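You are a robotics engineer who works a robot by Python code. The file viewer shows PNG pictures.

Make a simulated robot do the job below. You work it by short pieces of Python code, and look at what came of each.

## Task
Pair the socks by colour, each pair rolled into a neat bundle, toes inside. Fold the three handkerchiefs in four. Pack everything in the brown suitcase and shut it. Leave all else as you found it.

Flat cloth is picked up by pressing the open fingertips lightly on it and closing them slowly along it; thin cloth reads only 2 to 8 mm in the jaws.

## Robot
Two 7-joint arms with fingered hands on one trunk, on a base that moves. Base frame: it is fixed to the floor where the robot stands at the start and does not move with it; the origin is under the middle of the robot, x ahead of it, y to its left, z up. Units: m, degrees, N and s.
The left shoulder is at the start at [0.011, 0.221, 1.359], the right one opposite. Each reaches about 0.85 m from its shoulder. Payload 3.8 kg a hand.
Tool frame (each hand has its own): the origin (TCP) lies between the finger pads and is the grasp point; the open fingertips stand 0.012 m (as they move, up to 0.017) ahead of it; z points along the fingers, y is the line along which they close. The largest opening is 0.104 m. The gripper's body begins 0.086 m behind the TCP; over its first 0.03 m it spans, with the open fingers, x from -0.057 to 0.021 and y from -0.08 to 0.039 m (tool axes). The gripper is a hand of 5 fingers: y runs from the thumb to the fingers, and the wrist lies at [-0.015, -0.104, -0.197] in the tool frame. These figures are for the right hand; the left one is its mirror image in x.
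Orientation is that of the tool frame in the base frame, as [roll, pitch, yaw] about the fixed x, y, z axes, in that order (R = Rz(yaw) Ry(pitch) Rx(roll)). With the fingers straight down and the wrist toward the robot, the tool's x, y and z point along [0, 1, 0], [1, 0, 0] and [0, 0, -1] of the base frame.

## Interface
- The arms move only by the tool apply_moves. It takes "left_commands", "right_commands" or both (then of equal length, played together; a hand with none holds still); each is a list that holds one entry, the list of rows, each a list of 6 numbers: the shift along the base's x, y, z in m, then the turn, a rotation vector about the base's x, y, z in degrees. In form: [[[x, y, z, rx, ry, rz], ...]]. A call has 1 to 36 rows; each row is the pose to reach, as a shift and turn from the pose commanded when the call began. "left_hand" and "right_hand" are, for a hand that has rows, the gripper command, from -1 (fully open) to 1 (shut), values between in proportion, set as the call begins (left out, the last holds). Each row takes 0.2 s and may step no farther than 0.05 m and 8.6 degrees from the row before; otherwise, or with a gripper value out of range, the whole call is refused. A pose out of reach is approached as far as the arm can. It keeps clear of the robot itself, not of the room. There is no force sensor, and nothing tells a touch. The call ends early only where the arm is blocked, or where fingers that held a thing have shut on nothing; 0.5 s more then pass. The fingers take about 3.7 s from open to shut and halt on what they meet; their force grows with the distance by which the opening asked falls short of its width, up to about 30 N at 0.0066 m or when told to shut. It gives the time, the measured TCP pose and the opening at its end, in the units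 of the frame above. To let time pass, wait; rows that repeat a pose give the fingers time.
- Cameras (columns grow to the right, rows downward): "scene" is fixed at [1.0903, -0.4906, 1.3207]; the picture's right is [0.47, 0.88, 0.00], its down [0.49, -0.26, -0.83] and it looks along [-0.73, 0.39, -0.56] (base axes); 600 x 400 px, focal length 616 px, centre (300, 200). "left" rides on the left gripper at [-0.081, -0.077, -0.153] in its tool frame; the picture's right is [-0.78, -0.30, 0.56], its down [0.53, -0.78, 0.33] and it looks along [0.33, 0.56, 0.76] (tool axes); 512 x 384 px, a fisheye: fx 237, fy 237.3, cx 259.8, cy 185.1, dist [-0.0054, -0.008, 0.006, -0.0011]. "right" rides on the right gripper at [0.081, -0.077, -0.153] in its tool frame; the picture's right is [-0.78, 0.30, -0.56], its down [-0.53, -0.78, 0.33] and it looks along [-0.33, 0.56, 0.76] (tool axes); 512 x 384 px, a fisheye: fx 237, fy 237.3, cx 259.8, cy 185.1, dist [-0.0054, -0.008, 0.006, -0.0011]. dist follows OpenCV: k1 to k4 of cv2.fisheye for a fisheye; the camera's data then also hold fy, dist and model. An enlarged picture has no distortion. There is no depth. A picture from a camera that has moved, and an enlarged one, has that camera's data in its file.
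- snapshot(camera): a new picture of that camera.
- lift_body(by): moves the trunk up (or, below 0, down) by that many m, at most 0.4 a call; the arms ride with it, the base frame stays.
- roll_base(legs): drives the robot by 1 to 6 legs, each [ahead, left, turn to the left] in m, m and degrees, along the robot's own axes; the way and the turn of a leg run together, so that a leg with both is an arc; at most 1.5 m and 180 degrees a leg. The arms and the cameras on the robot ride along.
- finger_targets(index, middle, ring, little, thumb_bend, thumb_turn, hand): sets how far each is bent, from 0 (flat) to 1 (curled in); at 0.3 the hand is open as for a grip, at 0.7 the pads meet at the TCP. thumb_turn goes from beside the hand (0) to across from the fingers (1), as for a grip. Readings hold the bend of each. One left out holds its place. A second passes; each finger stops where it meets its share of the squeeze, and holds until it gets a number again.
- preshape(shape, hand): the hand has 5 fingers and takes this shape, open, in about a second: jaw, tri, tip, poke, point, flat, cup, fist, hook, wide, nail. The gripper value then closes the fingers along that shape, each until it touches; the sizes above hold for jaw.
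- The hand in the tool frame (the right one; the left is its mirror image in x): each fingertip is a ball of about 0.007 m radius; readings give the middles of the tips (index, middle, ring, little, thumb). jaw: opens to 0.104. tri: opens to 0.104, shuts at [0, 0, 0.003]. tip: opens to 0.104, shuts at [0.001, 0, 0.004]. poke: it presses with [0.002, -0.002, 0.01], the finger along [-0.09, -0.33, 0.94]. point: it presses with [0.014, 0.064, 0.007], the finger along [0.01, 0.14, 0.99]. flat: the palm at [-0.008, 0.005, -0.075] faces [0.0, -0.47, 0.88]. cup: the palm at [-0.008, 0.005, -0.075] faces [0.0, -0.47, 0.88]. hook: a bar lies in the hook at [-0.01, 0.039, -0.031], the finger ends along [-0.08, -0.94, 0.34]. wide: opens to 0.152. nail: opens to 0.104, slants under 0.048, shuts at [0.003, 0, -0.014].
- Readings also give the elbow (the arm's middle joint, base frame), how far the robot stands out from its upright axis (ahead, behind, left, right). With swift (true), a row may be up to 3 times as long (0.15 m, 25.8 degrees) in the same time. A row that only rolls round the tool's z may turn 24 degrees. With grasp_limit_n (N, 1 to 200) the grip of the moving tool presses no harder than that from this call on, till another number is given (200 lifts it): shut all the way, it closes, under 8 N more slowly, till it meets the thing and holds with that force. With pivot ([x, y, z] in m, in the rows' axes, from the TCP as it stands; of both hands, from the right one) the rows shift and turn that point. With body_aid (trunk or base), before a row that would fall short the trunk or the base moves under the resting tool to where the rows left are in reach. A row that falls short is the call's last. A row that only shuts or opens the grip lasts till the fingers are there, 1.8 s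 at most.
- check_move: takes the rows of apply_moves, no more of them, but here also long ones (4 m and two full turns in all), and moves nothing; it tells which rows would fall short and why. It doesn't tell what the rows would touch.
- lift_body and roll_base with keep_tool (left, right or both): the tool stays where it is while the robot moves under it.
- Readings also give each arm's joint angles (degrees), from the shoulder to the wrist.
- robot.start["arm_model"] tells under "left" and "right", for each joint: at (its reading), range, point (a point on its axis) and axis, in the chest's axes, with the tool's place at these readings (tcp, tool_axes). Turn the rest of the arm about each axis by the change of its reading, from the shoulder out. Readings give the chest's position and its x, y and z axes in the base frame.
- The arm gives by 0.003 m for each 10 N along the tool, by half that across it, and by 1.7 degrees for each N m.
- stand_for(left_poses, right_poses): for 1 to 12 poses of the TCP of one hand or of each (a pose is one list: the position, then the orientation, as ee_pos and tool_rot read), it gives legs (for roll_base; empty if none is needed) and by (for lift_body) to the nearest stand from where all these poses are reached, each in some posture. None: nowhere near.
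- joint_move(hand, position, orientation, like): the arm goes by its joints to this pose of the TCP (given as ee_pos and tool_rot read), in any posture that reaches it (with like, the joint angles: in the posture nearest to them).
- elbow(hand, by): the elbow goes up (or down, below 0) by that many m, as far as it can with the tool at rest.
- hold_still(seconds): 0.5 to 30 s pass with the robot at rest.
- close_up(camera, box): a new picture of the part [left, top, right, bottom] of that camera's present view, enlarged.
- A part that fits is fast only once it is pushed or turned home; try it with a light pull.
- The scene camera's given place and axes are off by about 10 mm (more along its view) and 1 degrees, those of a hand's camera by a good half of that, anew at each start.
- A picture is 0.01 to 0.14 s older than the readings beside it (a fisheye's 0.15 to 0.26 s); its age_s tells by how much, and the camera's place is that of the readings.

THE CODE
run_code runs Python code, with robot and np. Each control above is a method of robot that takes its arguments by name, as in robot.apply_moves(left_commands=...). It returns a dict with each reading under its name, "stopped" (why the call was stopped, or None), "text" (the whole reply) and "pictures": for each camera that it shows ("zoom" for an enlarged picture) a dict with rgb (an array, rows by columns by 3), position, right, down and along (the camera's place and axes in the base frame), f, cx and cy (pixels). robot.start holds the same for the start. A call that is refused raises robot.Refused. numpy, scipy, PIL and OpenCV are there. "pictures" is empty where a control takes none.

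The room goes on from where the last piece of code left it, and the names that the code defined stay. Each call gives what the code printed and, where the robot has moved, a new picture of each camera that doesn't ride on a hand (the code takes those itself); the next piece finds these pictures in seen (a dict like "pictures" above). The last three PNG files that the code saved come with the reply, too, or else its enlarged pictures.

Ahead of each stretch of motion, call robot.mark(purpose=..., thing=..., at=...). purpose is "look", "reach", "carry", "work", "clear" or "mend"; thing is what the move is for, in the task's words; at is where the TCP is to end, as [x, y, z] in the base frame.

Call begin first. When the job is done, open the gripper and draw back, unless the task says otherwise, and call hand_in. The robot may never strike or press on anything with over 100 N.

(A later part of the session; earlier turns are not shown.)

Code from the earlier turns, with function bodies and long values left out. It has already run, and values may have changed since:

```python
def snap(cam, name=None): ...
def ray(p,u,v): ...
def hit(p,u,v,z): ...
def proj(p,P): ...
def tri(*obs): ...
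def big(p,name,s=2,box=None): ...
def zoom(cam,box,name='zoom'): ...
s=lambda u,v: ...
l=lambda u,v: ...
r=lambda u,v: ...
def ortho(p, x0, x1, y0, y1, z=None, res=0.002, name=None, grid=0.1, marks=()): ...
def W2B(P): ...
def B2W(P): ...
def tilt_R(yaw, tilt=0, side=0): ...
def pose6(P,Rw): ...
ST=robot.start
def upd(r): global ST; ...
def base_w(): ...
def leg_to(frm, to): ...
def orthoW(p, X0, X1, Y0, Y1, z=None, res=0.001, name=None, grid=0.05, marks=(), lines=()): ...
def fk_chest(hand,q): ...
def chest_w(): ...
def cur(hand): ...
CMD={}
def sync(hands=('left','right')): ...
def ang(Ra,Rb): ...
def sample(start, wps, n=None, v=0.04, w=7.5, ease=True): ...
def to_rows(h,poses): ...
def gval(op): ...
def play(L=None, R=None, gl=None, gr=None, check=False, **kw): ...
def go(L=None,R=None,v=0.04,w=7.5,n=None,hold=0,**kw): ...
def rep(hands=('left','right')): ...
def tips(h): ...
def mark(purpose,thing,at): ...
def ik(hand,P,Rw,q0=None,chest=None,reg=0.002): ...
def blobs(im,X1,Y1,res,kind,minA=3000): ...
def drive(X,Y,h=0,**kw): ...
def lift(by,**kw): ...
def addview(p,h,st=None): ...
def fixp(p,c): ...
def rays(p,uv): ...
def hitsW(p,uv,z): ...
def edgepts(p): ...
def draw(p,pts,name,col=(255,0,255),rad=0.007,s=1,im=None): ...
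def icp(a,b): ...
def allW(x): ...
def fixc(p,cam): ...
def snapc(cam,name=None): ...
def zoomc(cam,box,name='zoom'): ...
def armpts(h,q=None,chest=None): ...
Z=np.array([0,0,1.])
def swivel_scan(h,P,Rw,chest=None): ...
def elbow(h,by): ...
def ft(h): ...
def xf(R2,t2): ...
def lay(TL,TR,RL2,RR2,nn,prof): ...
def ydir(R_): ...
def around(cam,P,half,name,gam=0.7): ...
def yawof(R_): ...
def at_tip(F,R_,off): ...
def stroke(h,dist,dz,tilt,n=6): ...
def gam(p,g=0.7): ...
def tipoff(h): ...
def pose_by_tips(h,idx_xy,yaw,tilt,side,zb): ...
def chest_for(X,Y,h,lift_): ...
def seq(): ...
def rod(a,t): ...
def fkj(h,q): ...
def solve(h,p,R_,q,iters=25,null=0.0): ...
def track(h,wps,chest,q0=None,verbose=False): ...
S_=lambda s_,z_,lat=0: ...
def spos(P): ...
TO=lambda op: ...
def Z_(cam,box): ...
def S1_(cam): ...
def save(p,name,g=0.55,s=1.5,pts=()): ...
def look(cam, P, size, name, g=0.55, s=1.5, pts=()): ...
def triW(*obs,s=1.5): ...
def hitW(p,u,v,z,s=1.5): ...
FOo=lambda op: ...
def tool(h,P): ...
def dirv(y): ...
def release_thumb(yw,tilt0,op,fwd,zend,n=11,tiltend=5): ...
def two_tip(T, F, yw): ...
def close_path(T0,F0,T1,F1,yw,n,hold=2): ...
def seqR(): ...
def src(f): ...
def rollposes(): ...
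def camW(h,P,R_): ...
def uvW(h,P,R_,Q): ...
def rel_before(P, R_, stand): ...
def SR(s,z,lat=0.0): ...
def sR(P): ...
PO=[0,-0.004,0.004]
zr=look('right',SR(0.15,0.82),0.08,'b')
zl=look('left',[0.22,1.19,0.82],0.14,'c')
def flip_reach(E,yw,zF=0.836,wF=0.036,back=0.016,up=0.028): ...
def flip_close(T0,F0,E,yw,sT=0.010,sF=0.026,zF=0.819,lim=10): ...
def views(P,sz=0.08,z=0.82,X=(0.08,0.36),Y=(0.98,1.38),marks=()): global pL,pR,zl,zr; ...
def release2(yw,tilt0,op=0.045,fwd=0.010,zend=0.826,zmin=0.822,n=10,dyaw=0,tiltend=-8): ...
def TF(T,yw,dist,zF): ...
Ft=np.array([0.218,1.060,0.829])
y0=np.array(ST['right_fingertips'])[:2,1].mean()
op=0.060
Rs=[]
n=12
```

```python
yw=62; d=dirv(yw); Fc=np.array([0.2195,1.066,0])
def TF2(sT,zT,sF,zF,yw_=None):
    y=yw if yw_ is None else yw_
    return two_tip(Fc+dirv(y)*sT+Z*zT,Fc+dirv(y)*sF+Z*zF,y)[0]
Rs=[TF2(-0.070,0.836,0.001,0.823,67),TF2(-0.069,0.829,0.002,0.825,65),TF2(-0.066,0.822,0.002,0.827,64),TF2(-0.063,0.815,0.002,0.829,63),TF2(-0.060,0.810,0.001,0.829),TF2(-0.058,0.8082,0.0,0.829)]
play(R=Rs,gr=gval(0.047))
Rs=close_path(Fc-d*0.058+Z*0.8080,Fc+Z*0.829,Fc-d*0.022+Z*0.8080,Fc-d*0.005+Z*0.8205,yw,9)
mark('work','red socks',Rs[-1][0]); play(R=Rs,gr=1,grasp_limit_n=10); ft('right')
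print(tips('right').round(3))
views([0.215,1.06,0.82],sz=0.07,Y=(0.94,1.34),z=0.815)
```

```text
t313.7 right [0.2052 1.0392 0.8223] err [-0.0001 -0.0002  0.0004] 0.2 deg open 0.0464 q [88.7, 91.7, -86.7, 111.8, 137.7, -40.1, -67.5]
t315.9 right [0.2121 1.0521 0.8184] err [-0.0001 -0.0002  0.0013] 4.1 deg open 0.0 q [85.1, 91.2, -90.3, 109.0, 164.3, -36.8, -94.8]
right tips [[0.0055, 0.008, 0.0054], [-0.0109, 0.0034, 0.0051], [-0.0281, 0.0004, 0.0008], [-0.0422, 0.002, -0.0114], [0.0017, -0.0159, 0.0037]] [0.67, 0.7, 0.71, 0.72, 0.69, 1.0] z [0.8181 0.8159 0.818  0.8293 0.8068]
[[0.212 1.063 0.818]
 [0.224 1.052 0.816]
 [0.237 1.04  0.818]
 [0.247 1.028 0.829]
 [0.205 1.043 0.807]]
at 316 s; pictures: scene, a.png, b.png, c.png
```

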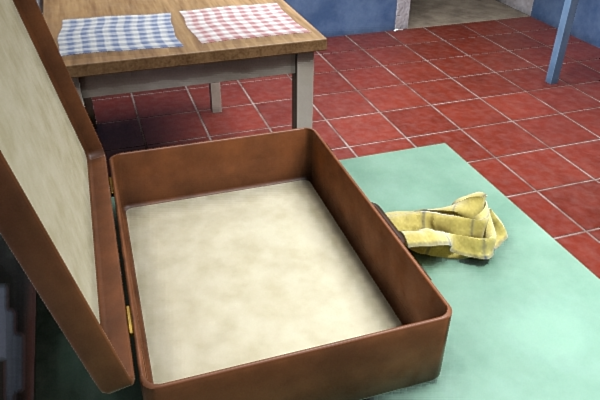

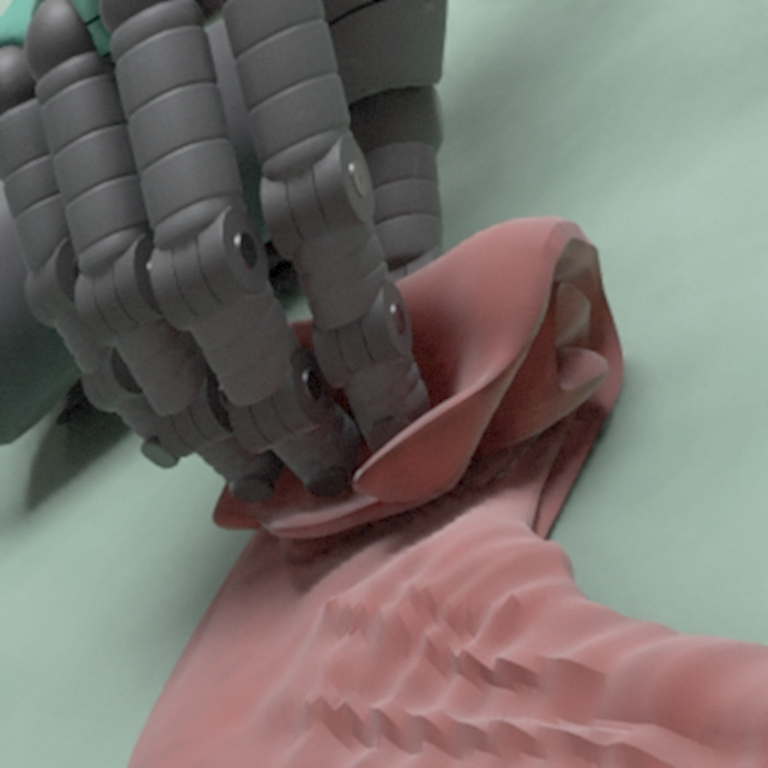

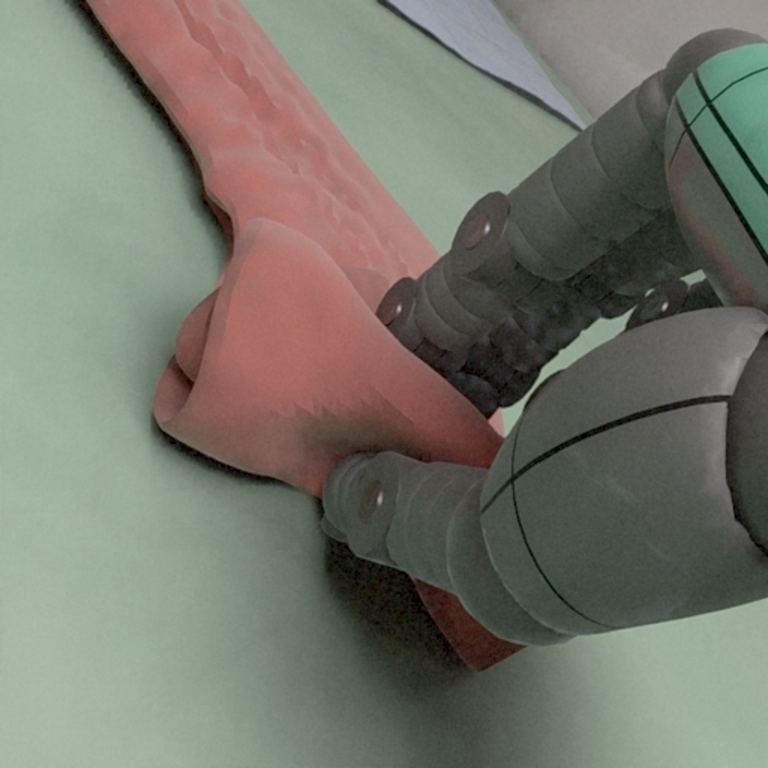

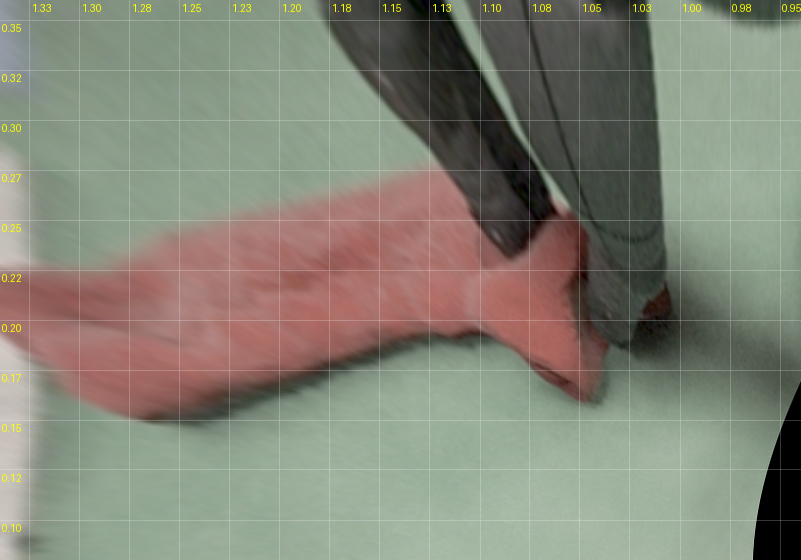

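```python
sync(['right'])
wp=[at_tip([0.211,1.049,0.828],tilt_R(62,-15),PO),at_tip([0.213,1.054,0.843],tilt_R(66,15),PO),at_tip([0.220,1.072,0.847],tilt_R(74,42),PO),at_tip([0.227,1.094,0.842],tilt_R(82,57),PO),at_tip([0.229,1.108,0.835],tilt_R(87,58),PO)]
mark('work','red socks',wp[-1][0])
go(R=wp,v=0.02)
ft('right'); print(tips('right').round(3))
views([0.22,1.09,0.82],sz=0.07,Y=(0.94,1.34),z=0.815)
```

```text
t320.0 right [0.229  1.1131 0.8334] err [-0.0002 -0.0004 -0.0003] 0.3 deg open 0.0 q [114.7, 32.1, -106.5, 90.7, 88.8, -97.7, -26.2]
right tips [[0.0054, 0.0042, 0.0038], [-0.0105, 0.0012, 0.0045], [-0.0279, 0.0006, 0.0012], [-0.0422, 0.002, -0.0114], [0.0, -0.0163, 0.005]] [0.69, 0.71, 0.72, 0.72, 0.7, 1.0] z [0.8278 0.83   0.8324 0.8379 0.8446]
[[0.224 1.112 0.828]
 [0.239 1.109 0.83 ]
 [0.257 1.111 0.832]
 [0.272 1.122 0.838]
 [0.228 1.1   0.845]]
at 320 s; pictures: scene, a.png, b.png, c.png
```

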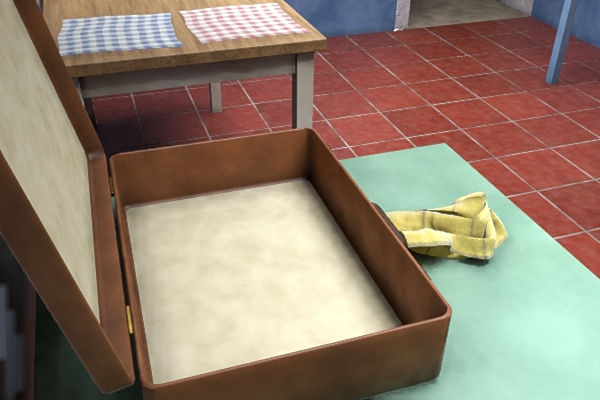

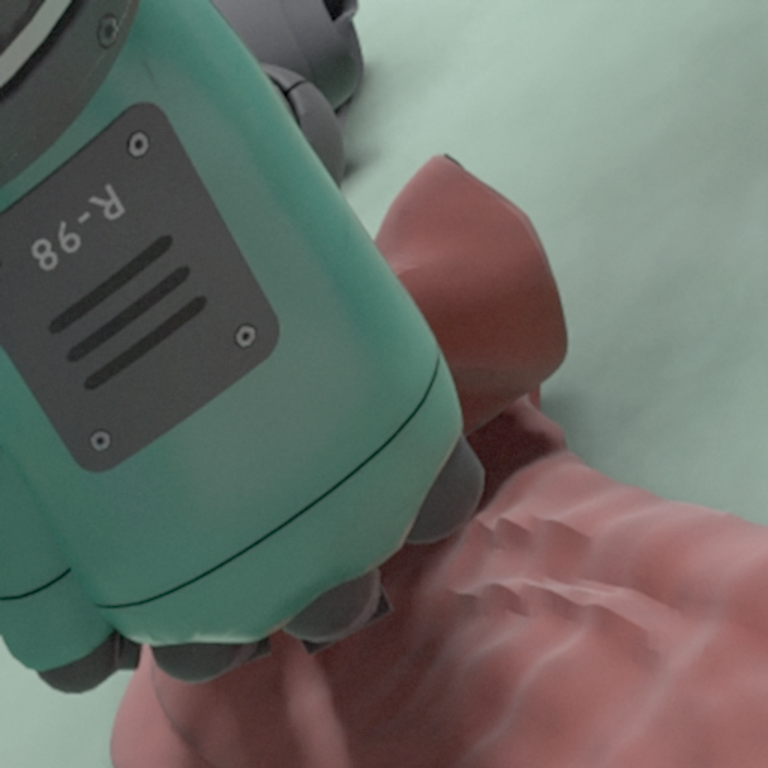

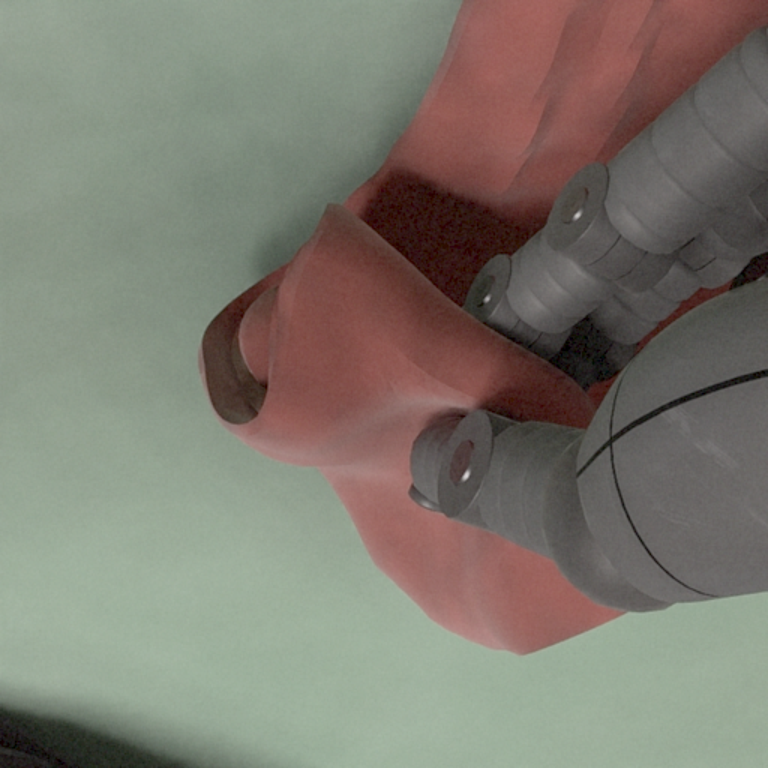

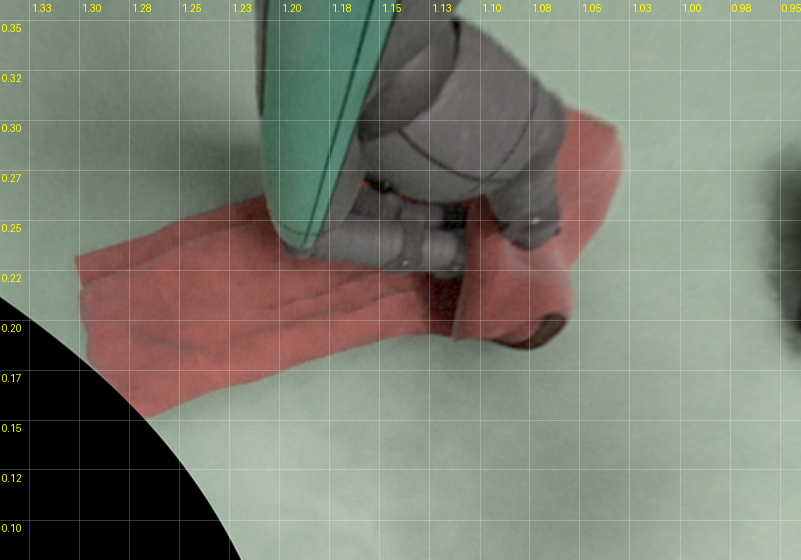

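```python
Rs=release2(87,58,op=0.04,fwd=0.022,zend=0.828,zmin=0.823,n=10,dyaw=6,tiltend=-6)
mark('work','red socks',Rs[-1][0])
play(R=Rs,gr=gval(0.04),grasp_limit_n=200)
print(tips('right').round(3))
views([0.23,1.11,0.82],sz=0.08,Y=(0.94,1.34),z=0.82)
```

```text
t322.6 right [0.2283 1.1494 0.8328] err [ 0.0003 -0.0004 -0.0011] 0.3 deg open 0.04 q [96.2, 61.5, -84.1, 97.0, 123.0, -65.0, -62.8]
[[0.221 1.177 0.832]
 [0.238 1.177 0.832]
 [0.254 1.177 0.836]
 [0.27  1.18  0.848]
 [0.23  1.122 0.826]]
at 323 s; pictures: scene, a.png, b.png, c.png
```

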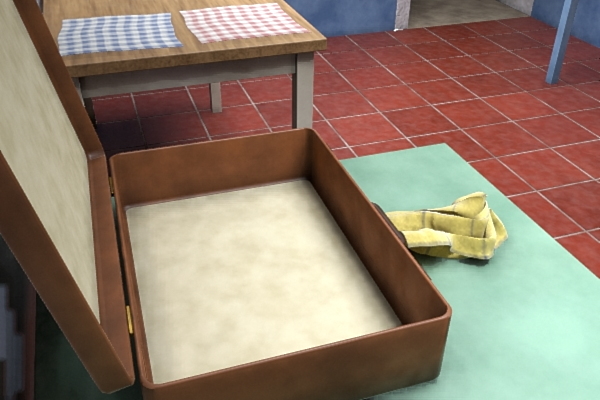

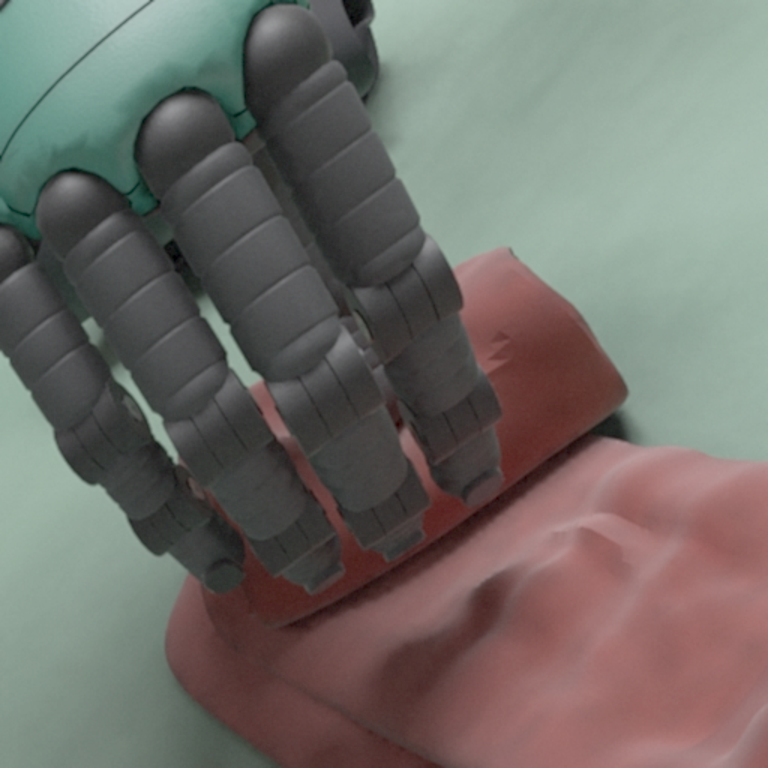

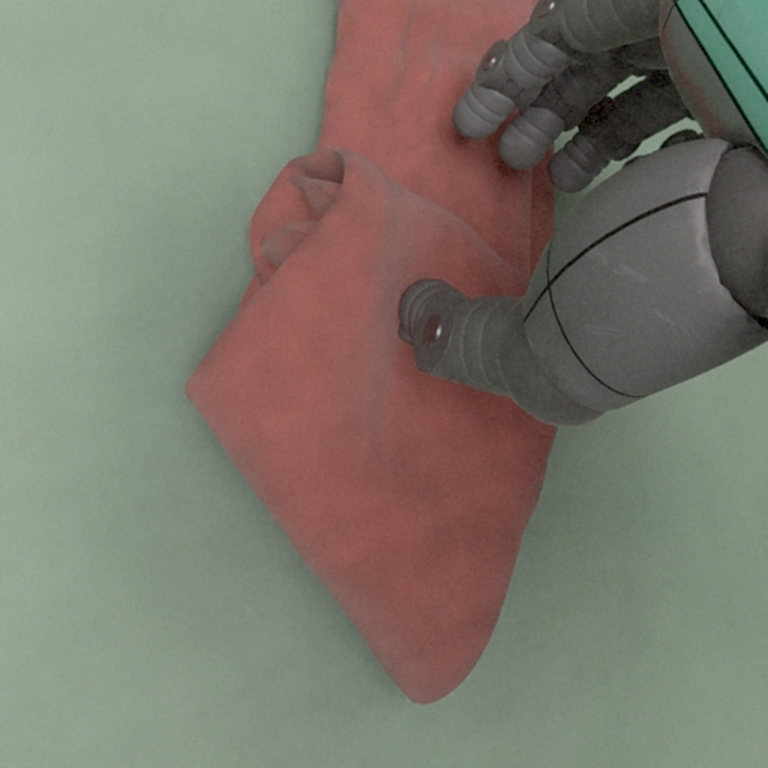

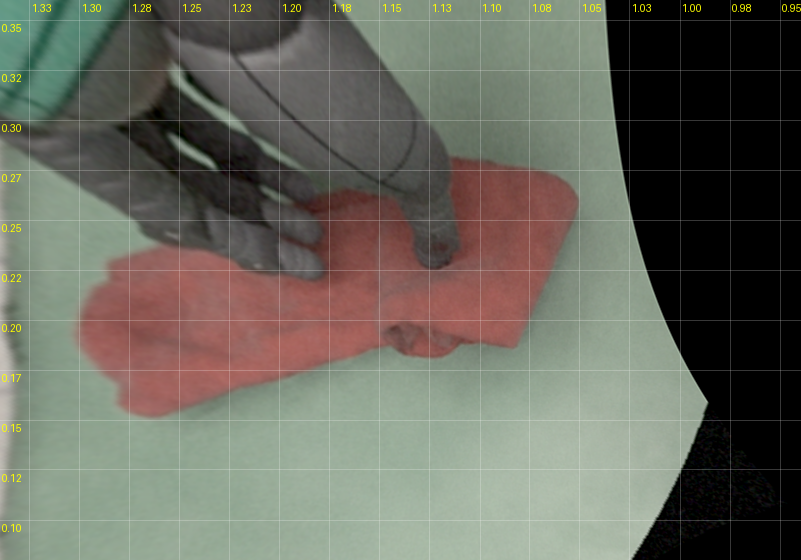

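```python
yw=90; Fc=np.array([0.230,1.160,0])
Rs=[TF2(-0.038,0.836,0.017,0.838,92),TF2(-0.043,0.845,0.012,0.843,91),TF2(-0.051,0.845,0.004,0.842),TF2(-0.056,0.836,0.0,0.838),TF2(-0.057,0.826,-0.002,0.834),TF2(-0.056,0.817,-0.003,0.831),TF2(-0.054,0.813,-0.003,0.831)]
mark('reach','red socks',Rs[-1][0])
play(R=Rs)
Rs=close_path(Fc+dirv(yw)*-0.054+Z*0.813,Fc+dirv(yw)*-0.003+Z*0.831,Fc+dirv(yw)*-0.040+Z*0.814,Fc+dirv(yw)*-0.018+Z*0.825,yw,6,hold=1)
mark('work','red socks',Rs[-1][0]); play(R=Rs,gr=gval(0.010),grasp_limit_n=10); ft('right')
print(tips('right').round(3))
views([0.23,1.11,0.82],sz=0.08,Y=(0.94,1.34),z=0.82)
```

```text
t325.0 right [0.2302 1.129  0.8271] err [ 0.0002 -0.0013  0.0018] 0.2 deg open 0.0403 q [88.3, 67.1, -80.7, 94.0, 137.9, -61.5, -77.1]
t326.8 right [0.2299 1.1292 0.8231] err [-0.0001 -0.0003  0.0005] 0.3 deg open 0.0084 q [83.1, 67.5, -78.2, 91.4, 146.2, -61.8, -85.2]
right tips [[0.0057, 0.0091, 0.0039], [-0.0105, 0.0095, 0.0029], [-0.028, 0.0047, -0.0005], [-0.0434, 0.0067, -0.0125], [0.0002, -0.0098, 0.0018]] [0.68, 0.69, 0.71, 0.71, 0.66, 1.0] z [0.8237 0.8248 0.8256 0.8371 0.8171]
[[0.224 1.139 0.824]
 [0.24  1.139 0.825]
 [0.258 1.133 0.826]
 [0.273 1.129 0.837]
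 [0.23  1.121 0.817]]
at 327 s; pictures: scene, a.png, b.png, c.png
```

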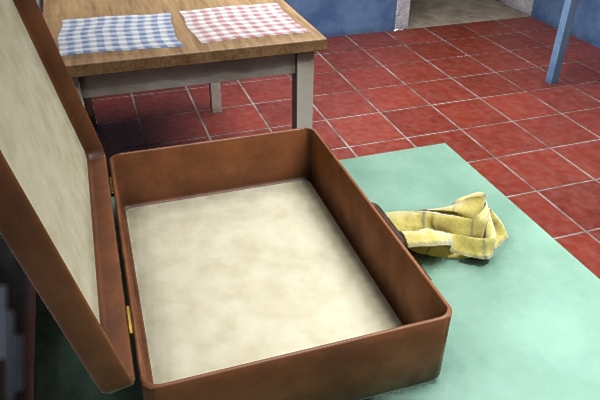

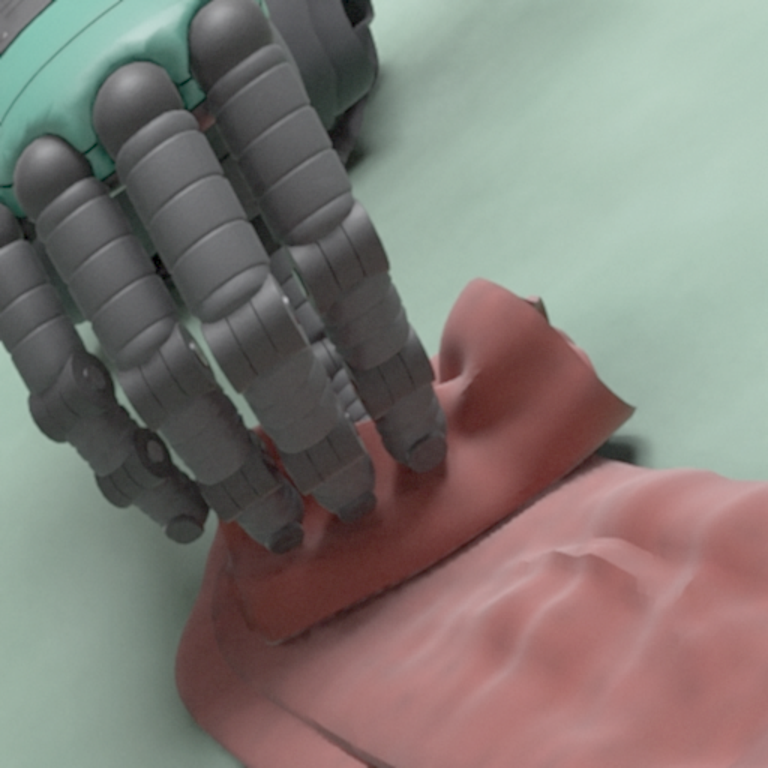

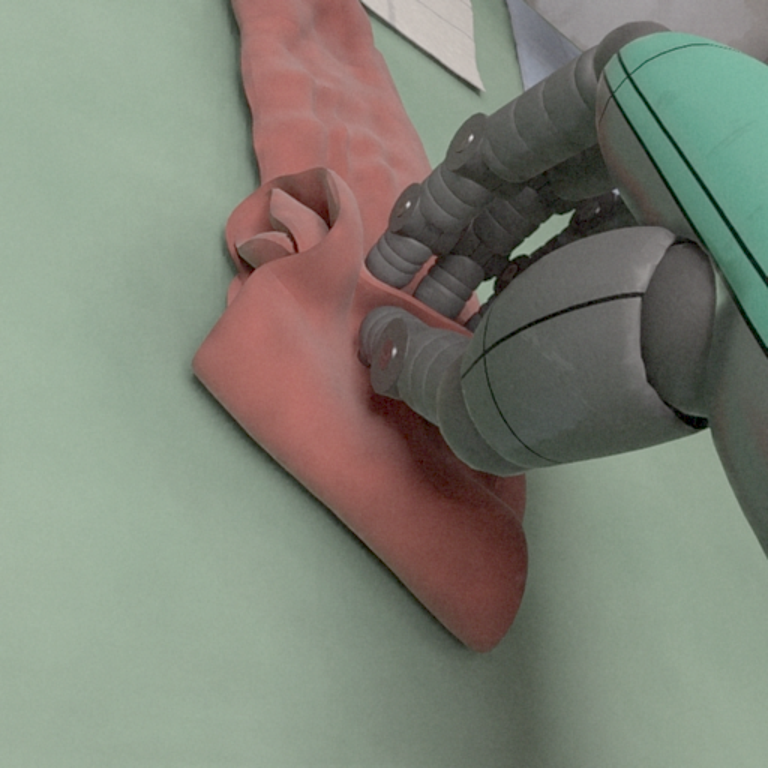

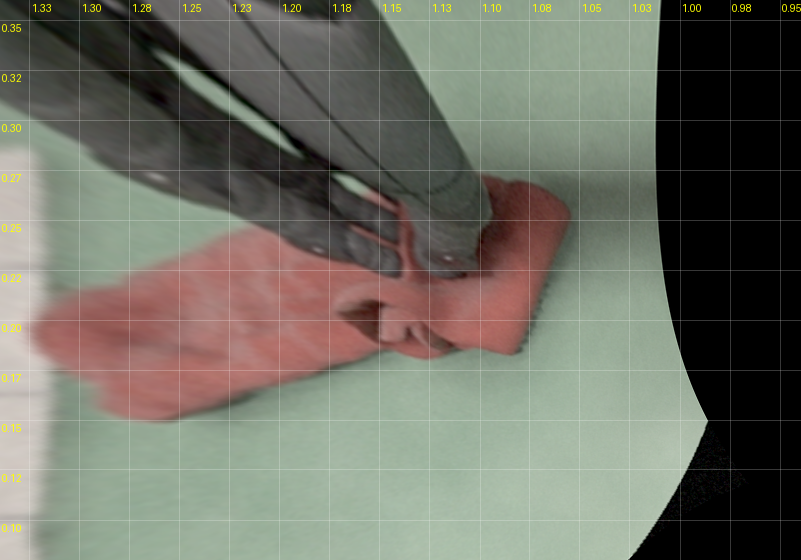

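```python
P,R_=CMD['right']
play(R=[(P,R_)]*2,gr=1,grasp_limit_n=10)
wp=[at_tip([0.230,1.122,0.836],tilt_R(90,-12),PO),at_tip([0.230,1.114,0.850],tilt_R(90,20),PO),at_tip([0.230,1.114,0.850],tilt_R(90,50),PO),at_tip([0.230,1.126,0.842],tilt_R(91,58),PO),at_tip([0.230,1.136,0.838],tilt_R(92,58),PO)]
mark('work','red socks',wp[-1][0])
go(R=wp,v=0.02)
ft('right'); print(tips('right').round(3))
views([0.23,1.12,0.82],sz=0.07,Y=(0.94,1.34),z=0.815)
```

```text
t327.5 right [0.2297 1.1288 0.8228] err [-0.0003 -0.0006  0.0002] 0.3 deg open 0.0058 q [83.1, 67.5, -78.2, 91.5, 146.2, -61.8, -85.1]
t330.5 right [0.2296 1.1412 0.8359] err [-0.0002 -0.0003 -0.0008] 0.2 deg open 0.0023 q [113.6, 28.7, -104.0, 90.5, 87.6, -98.7, -27.8]
right tips [[0.0058, 0.0078, 0.0038], [-0.0112, 0.0058, 0.004], [-0.0275, 0.0006, -0.0002], [-0.0411, 0.0038, -0.0118], [0.0, -0.0082, 0.002]] [0.7, 0.7, 0.71, 0.71, 0.69, 1.0] z [0.8273 0.8289 0.8356 0.8391 0.8418]
[[0.224 1.142 0.827]
 [0.241 1.141 0.829]
 [0.257 1.143 0.836]
 [0.27  1.155 0.839]
 [0.23  1.135 0.842]]
at 331 s; pictures: scene, a.png, b.png, c.png
```

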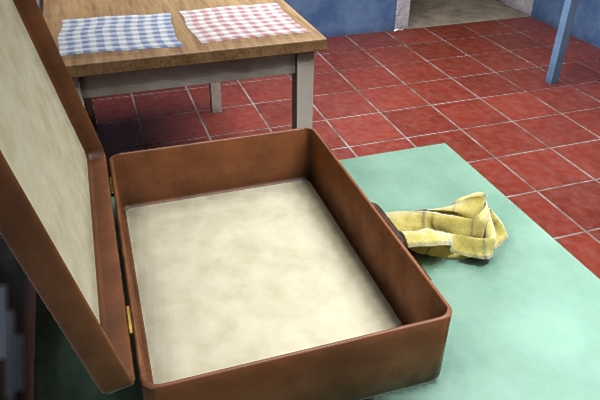

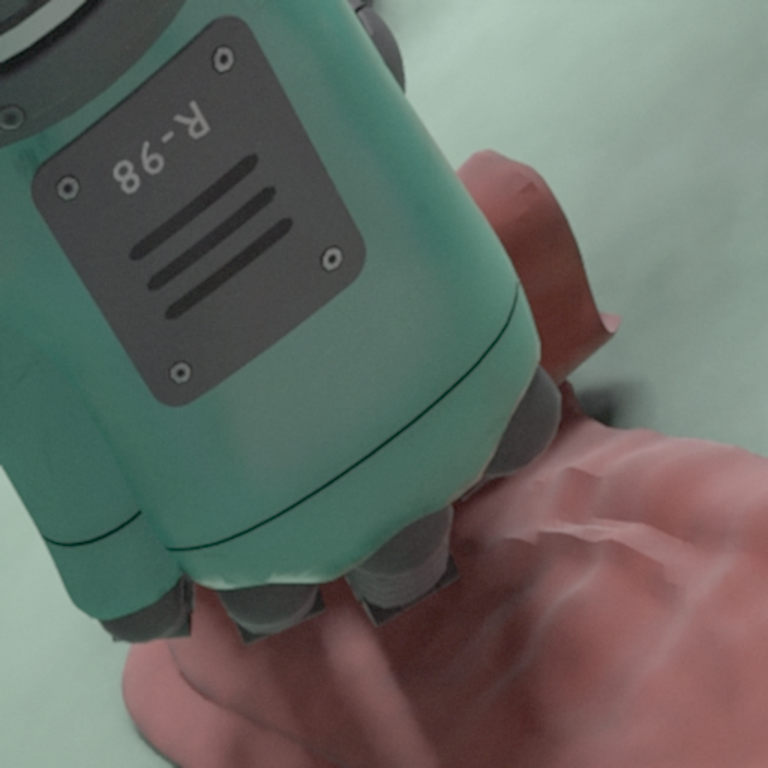

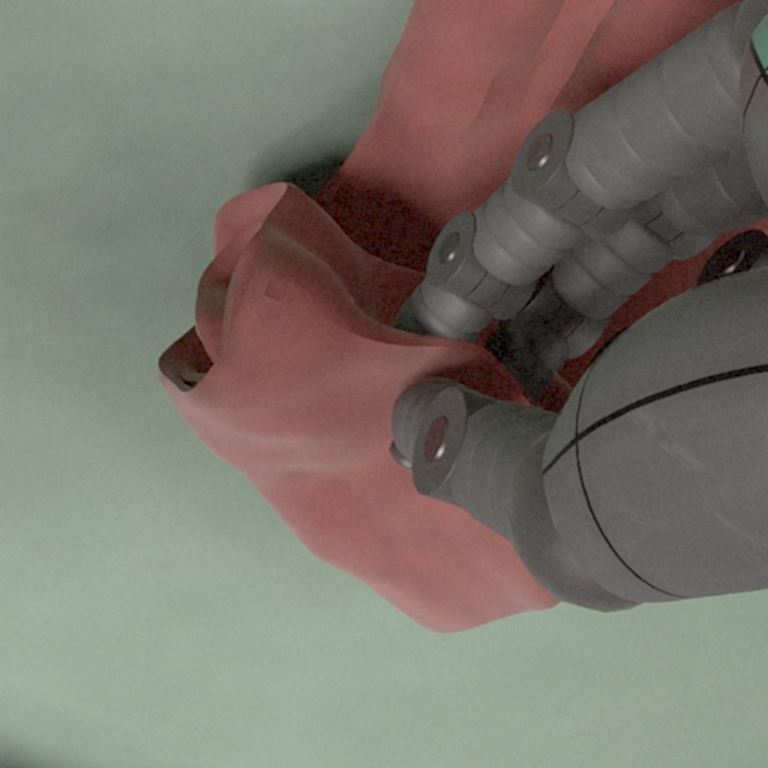

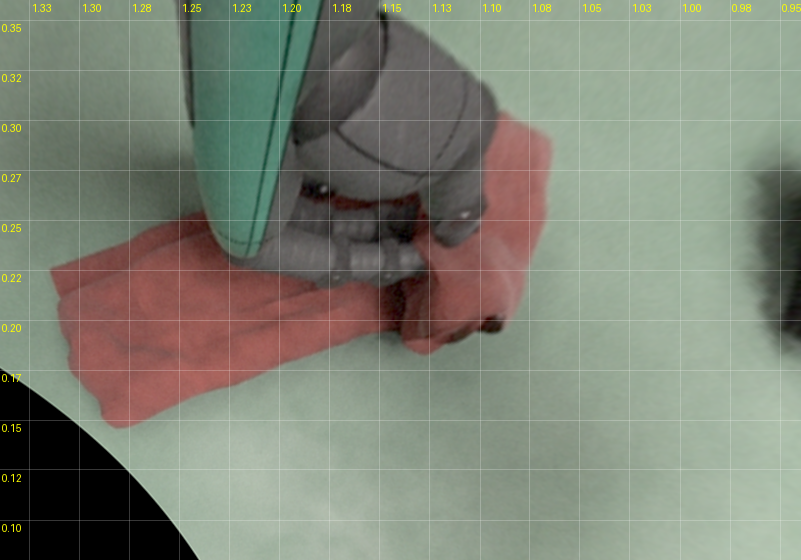

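```python
Rs=release2(92,58,op=0.04,fwd=0.010,zend=0.832,zmin=0.824,n=10,dyaw=6,tiltend=-4)
mark('work','red socks',Rs[-1][0])
play(R=Rs,gr=gval(0.04),grasp_limit_n=200)
print(tips('right').round(3))
views([0.23,1.14,0.82],sz=0.08,Y=(0.98,1.38),z=0.82)
```

```text
t333.0 right [0.2255 1.1726 0.836 ] err [-0.0001  0.     -0.0009] 0.3 deg open 0.0406 q [96.6, 56.5, -82.8, 95.5, 121.1, -68.9, -62.1]
[[0.216 1.199 0.834]
 [0.232 1.201 0.834]
 [0.25  1.204 0.837]
 [0.265 1.206 0.85 ]
 [0.229 1.145 0.83 ]]
at 333 s; pictures: scene, a.png, b.png, c.png
```

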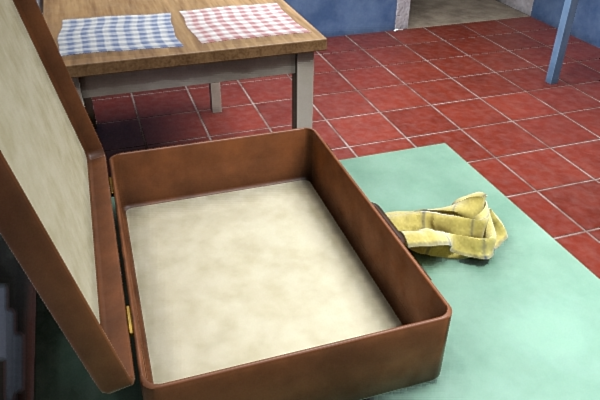

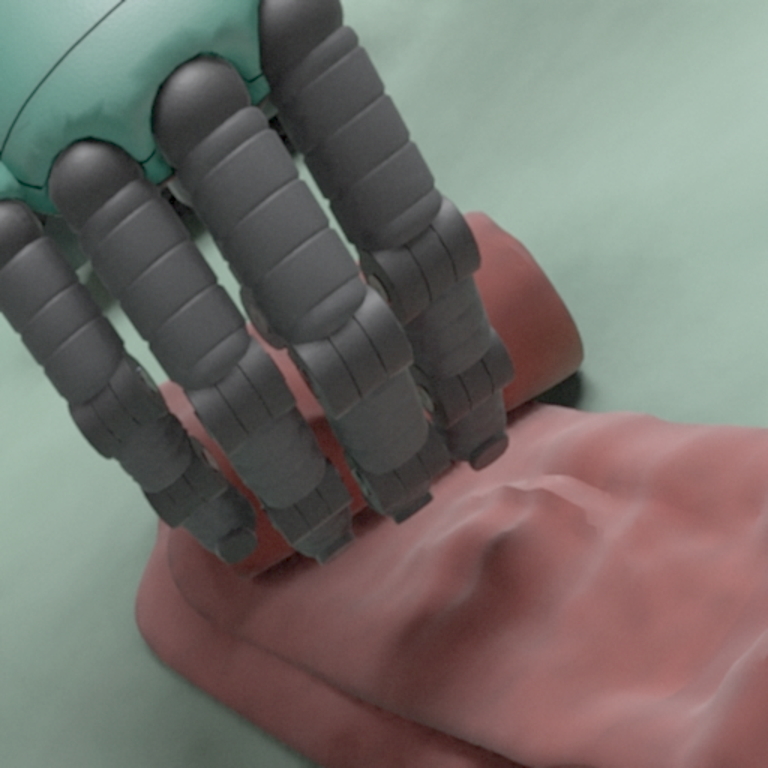

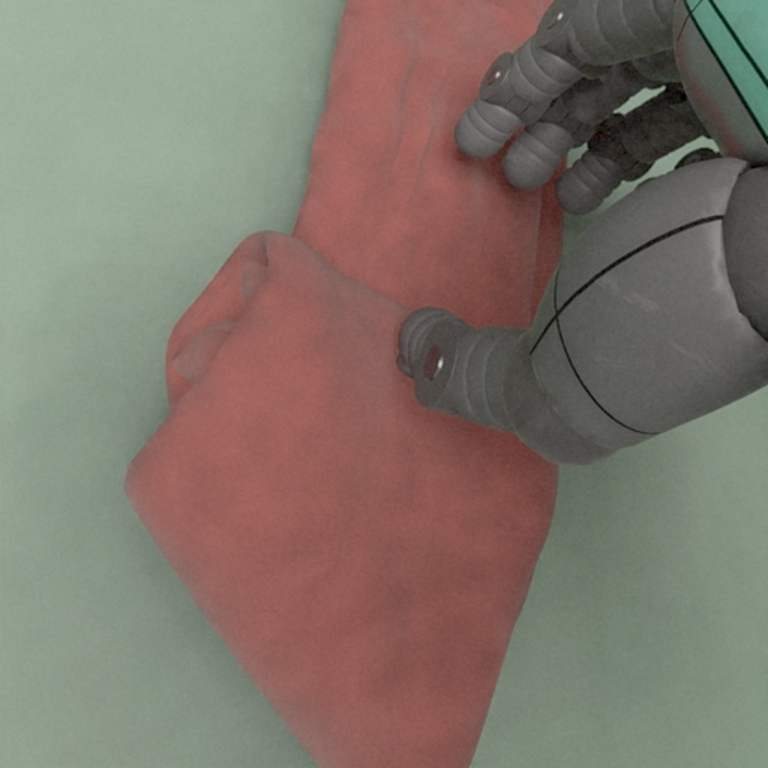

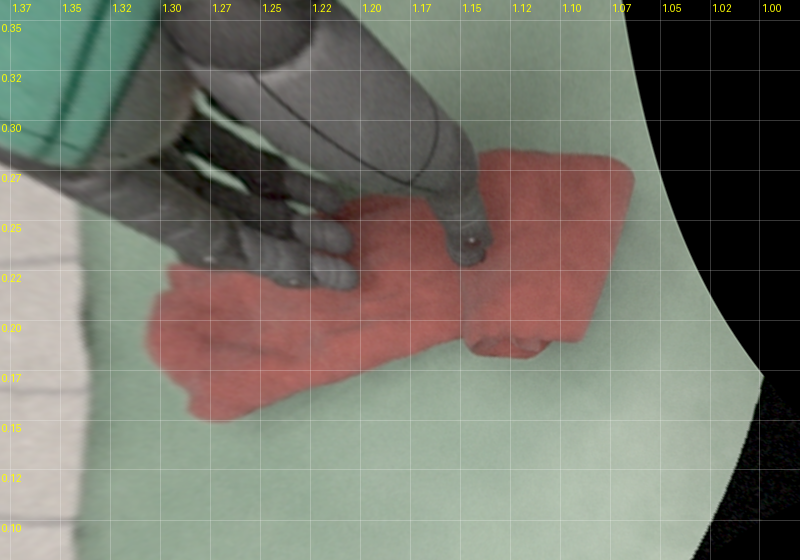

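```python
yw=80; Fc=np.array([0.248,1.118,0])
mark('reach','red socks',[0.243,1.09,0.825])
go(R=[two_tip(np.array([0.230,1.138,0.846]),np.array([0.226,1.193,0.850]),95)[0],two_tip(np.array([0.236,1.080,0.848]),np.array([0.241,1.142,0.853]),85)[0],TF2(-0.066,0.828,0.0,0.845),TF2(-0.066,0.8085,0.0,0.833)],v=0.022,gr=gval(0.055))
Rs=close_path(Fc+dirv(yw)*-0.066+Z*0.8080,Fc+Z*0.833,Fc+dirv(yw)*-0.024+Z*0.8080,Fc+dirv(yw)*-0.008+Z*0.8185,yw,10)
mark('work','red socks',Rs[-1][0]); play(R=Rs,gr=1,grasp_limit_n=10); ft('right')
print(tips('right').round(3))
views([0.24,1.11,0.82],sz=0.08,Y=(0.98,1.38),z=0.82)
```

```text
t335.2 right [0.2424 1.0836 0.8231] err [ 0.0003 -0.0007 -0.0009] 0.4 deg open 0.0534 q [84.9, 73.4, -78.6, 94.2, 139.7, -57.4, -76.5]
t338.1 right [0.2452 1.0986 0.8176] err [ 0.0003 -0.0018  0.0014] 0.3 deg open 0.0 q [75.5, 72.4, -74.2, 91.0, 155.1, -55.7, -91.4]
right tips [[0.0082, 0.0061, 0.0055], [-0.0108, 0.0065, 0.0059], [-0.0287, 0.0, 0.001], [-0.0419, 0.0023, -0.0116], [0.0002, -0.0151, 0.0038]] [0.66, 0.69, 0.71, 0.72, 0.7, 1.0] z [0.8163 0.8162 0.8168 0.8286 0.8062]
[[0.239 1.108 0.816]
 [0.257 1.105 0.816]
 [0.274 1.094 0.817]
 [0.286 1.087 0.829]
 [0.243 1.088 0.806]]
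at 339 s; pictures: scene, a.png, b.png, c.png
```

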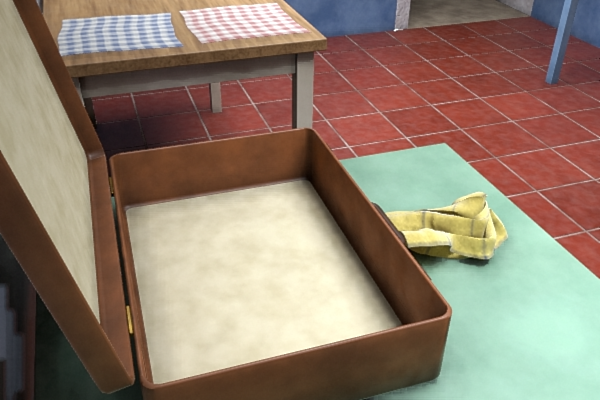

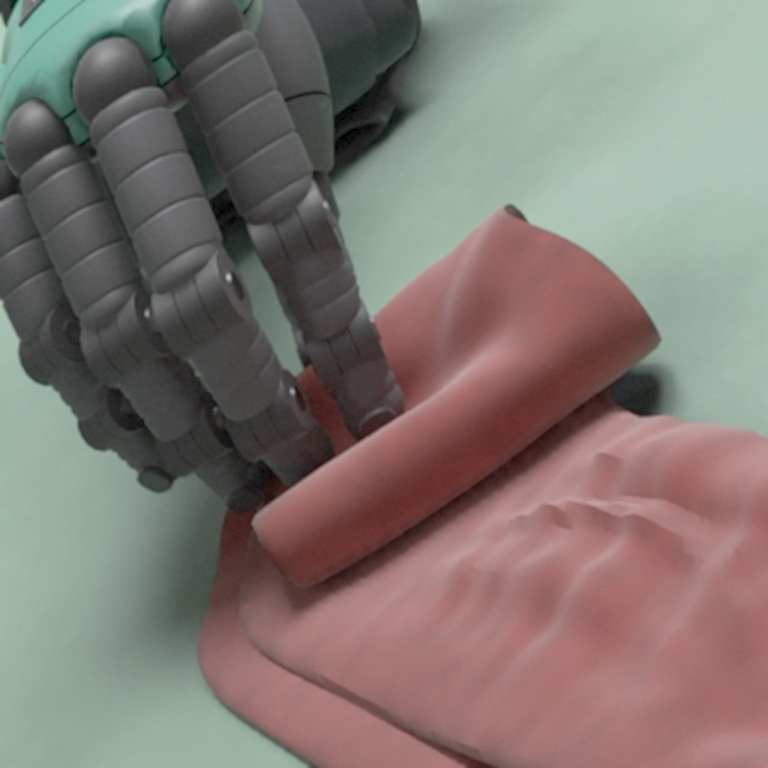

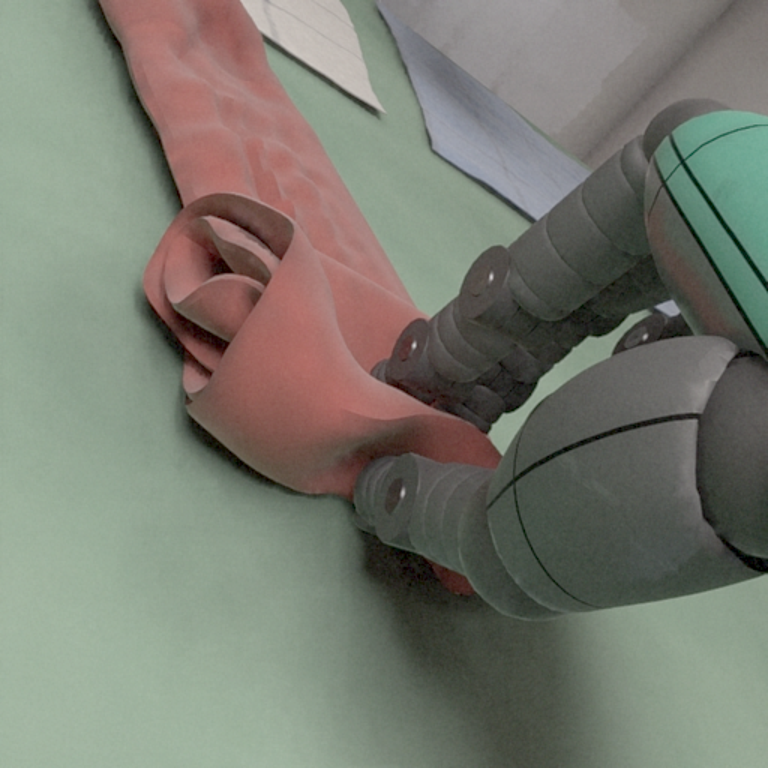

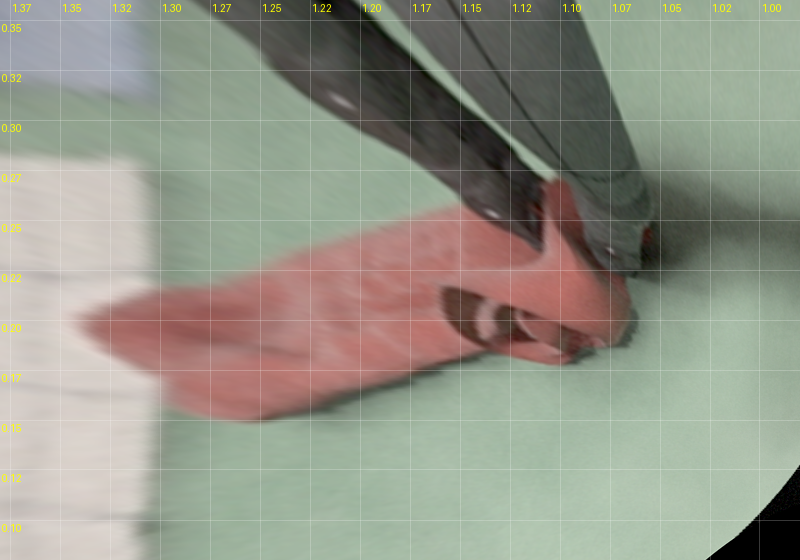

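```python
wp=[at_tip([0.245,1.100,0.830],tilt_R(82,-14),PO),at_tip([0.245,1.116,0.852],tilt_R(88,15),PO),at_tip([0.244,1.142,0.858],tilt_R(96,40),PO),at_tip([0.241,1.166,0.850],tilt_R(102,56),PO),at_tip([0.238,1.178,0.840],tilt_R(104,58),PO)]
mark('work','red socks',wp[-1][0])
go(R=wp,v=0.02)
ft('right'); print(tips('right').round(3))
views([0.23,1.16,0.82],sz=0.07,Y=(0.98,1.38),z=0.82)
```

```text
t342.0 right [0.2366 1.1826 0.8379] err [-0.0001 -0.0007 -0.0008] 0.2 deg open 0.0 q [111.6, 23.5, -101.1, 89.8, 84.2, -98.7, -35.0]
right tips [[0.0068, 0.0047, 0.0055], [-0.0116, 0.0051, 0.0045], [-0.0287, 0.0, 0.001], [-0.0419, 0.0023, -0.0116], [0.0002, -0.0151, 0.0038]] [0.68, 0.7, 0.72, 0.72, 0.7, 1.0] z [0.831  0.8312 0.8374 0.8422 0.8487]
[[0.231 1.179 0.831]
 [0.248 1.184 0.831]
 [0.265 1.189 0.837]
 [0.275 1.204 0.842]
 [0.239 1.172 0.849]]
at 342 s; pictures: scene, a.png, b.png, c.png
```

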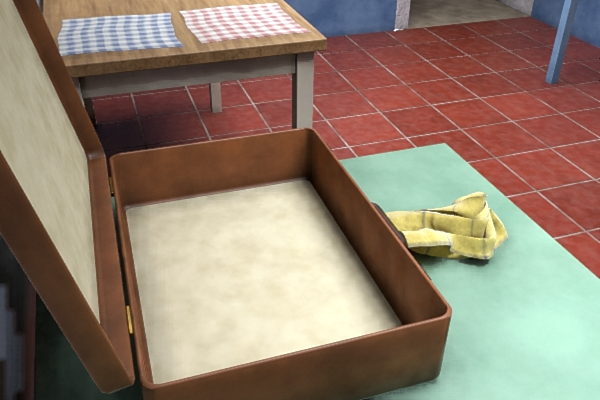

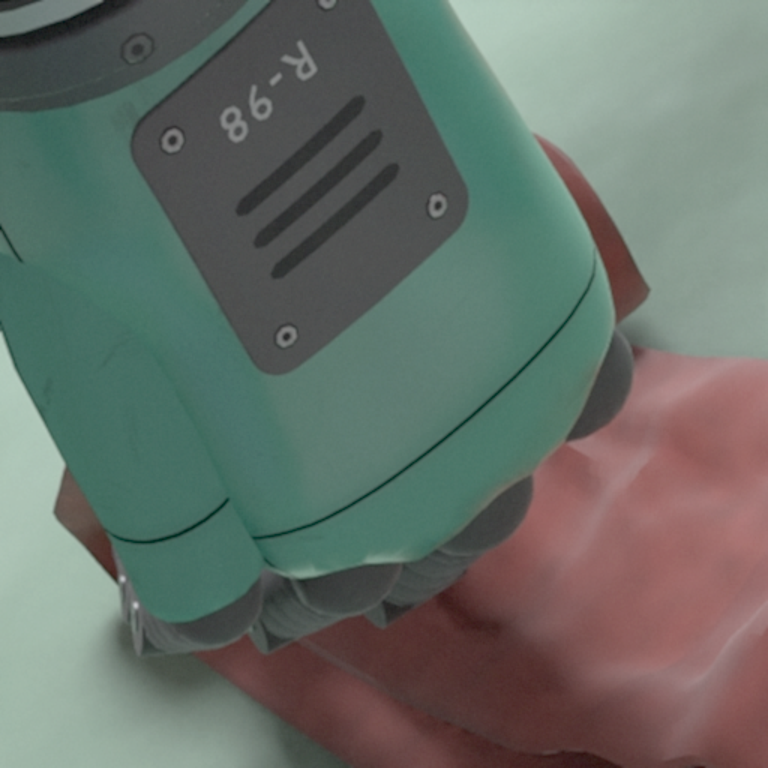

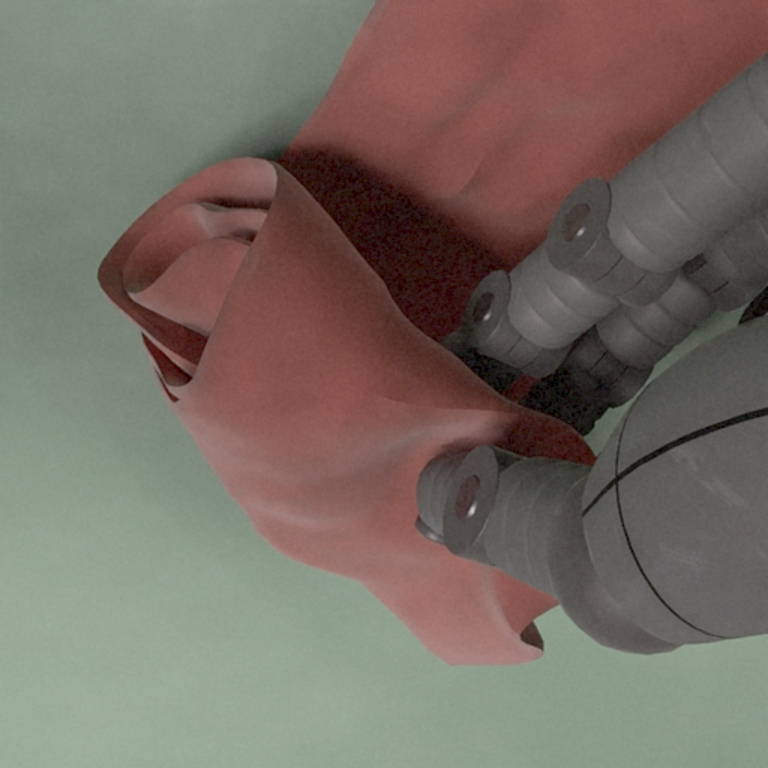

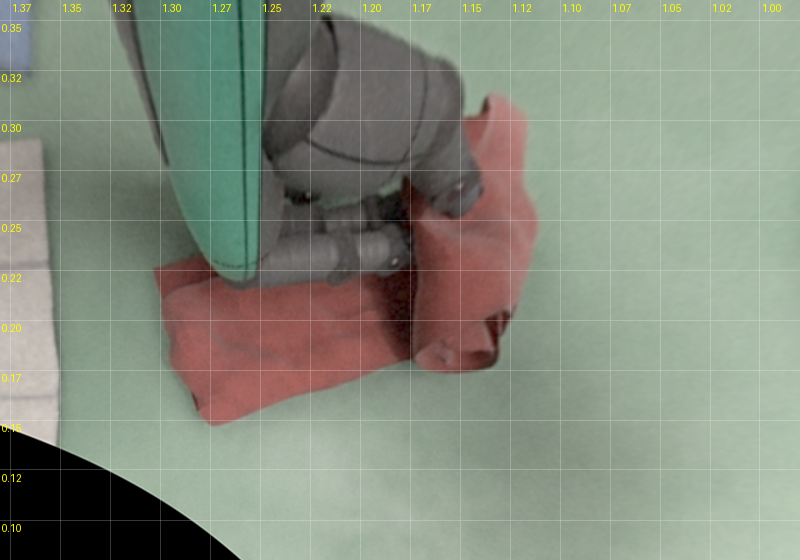

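```python
Rs=release2(104,58,op=0.04,fwd=0.022,zend=0.834,zmin=0.825,n=10,dyaw=1,tiltend=-2)
mark('work','red socks',Rs[-1][0])
play(R=Rs,gr=gval(0.04),grasp_limit_n=200)
print(tips('right').round(3))
views([0.225,1.19,0.82],sz=0.08,Y=(1.0,1.40),z=0.82)
```

```text
t344.7 right [0.2269 1.2189 0.8377] err [ 0.0003 -0.0011 -0.0003] 0.3 deg open 0.0406 q [95.1, 47.2, -79.7, 91.8, 117.0, -72.7, -61.6]
[[0.214 1.244 0.835]
 [0.23  1.248 0.835]
 [0.246 1.253 0.839]
 [0.261 1.259 0.85 ]
 [0.234 1.192 0.834]]
at 345 s; pictures: scene, a.png, b.png, c.png
```

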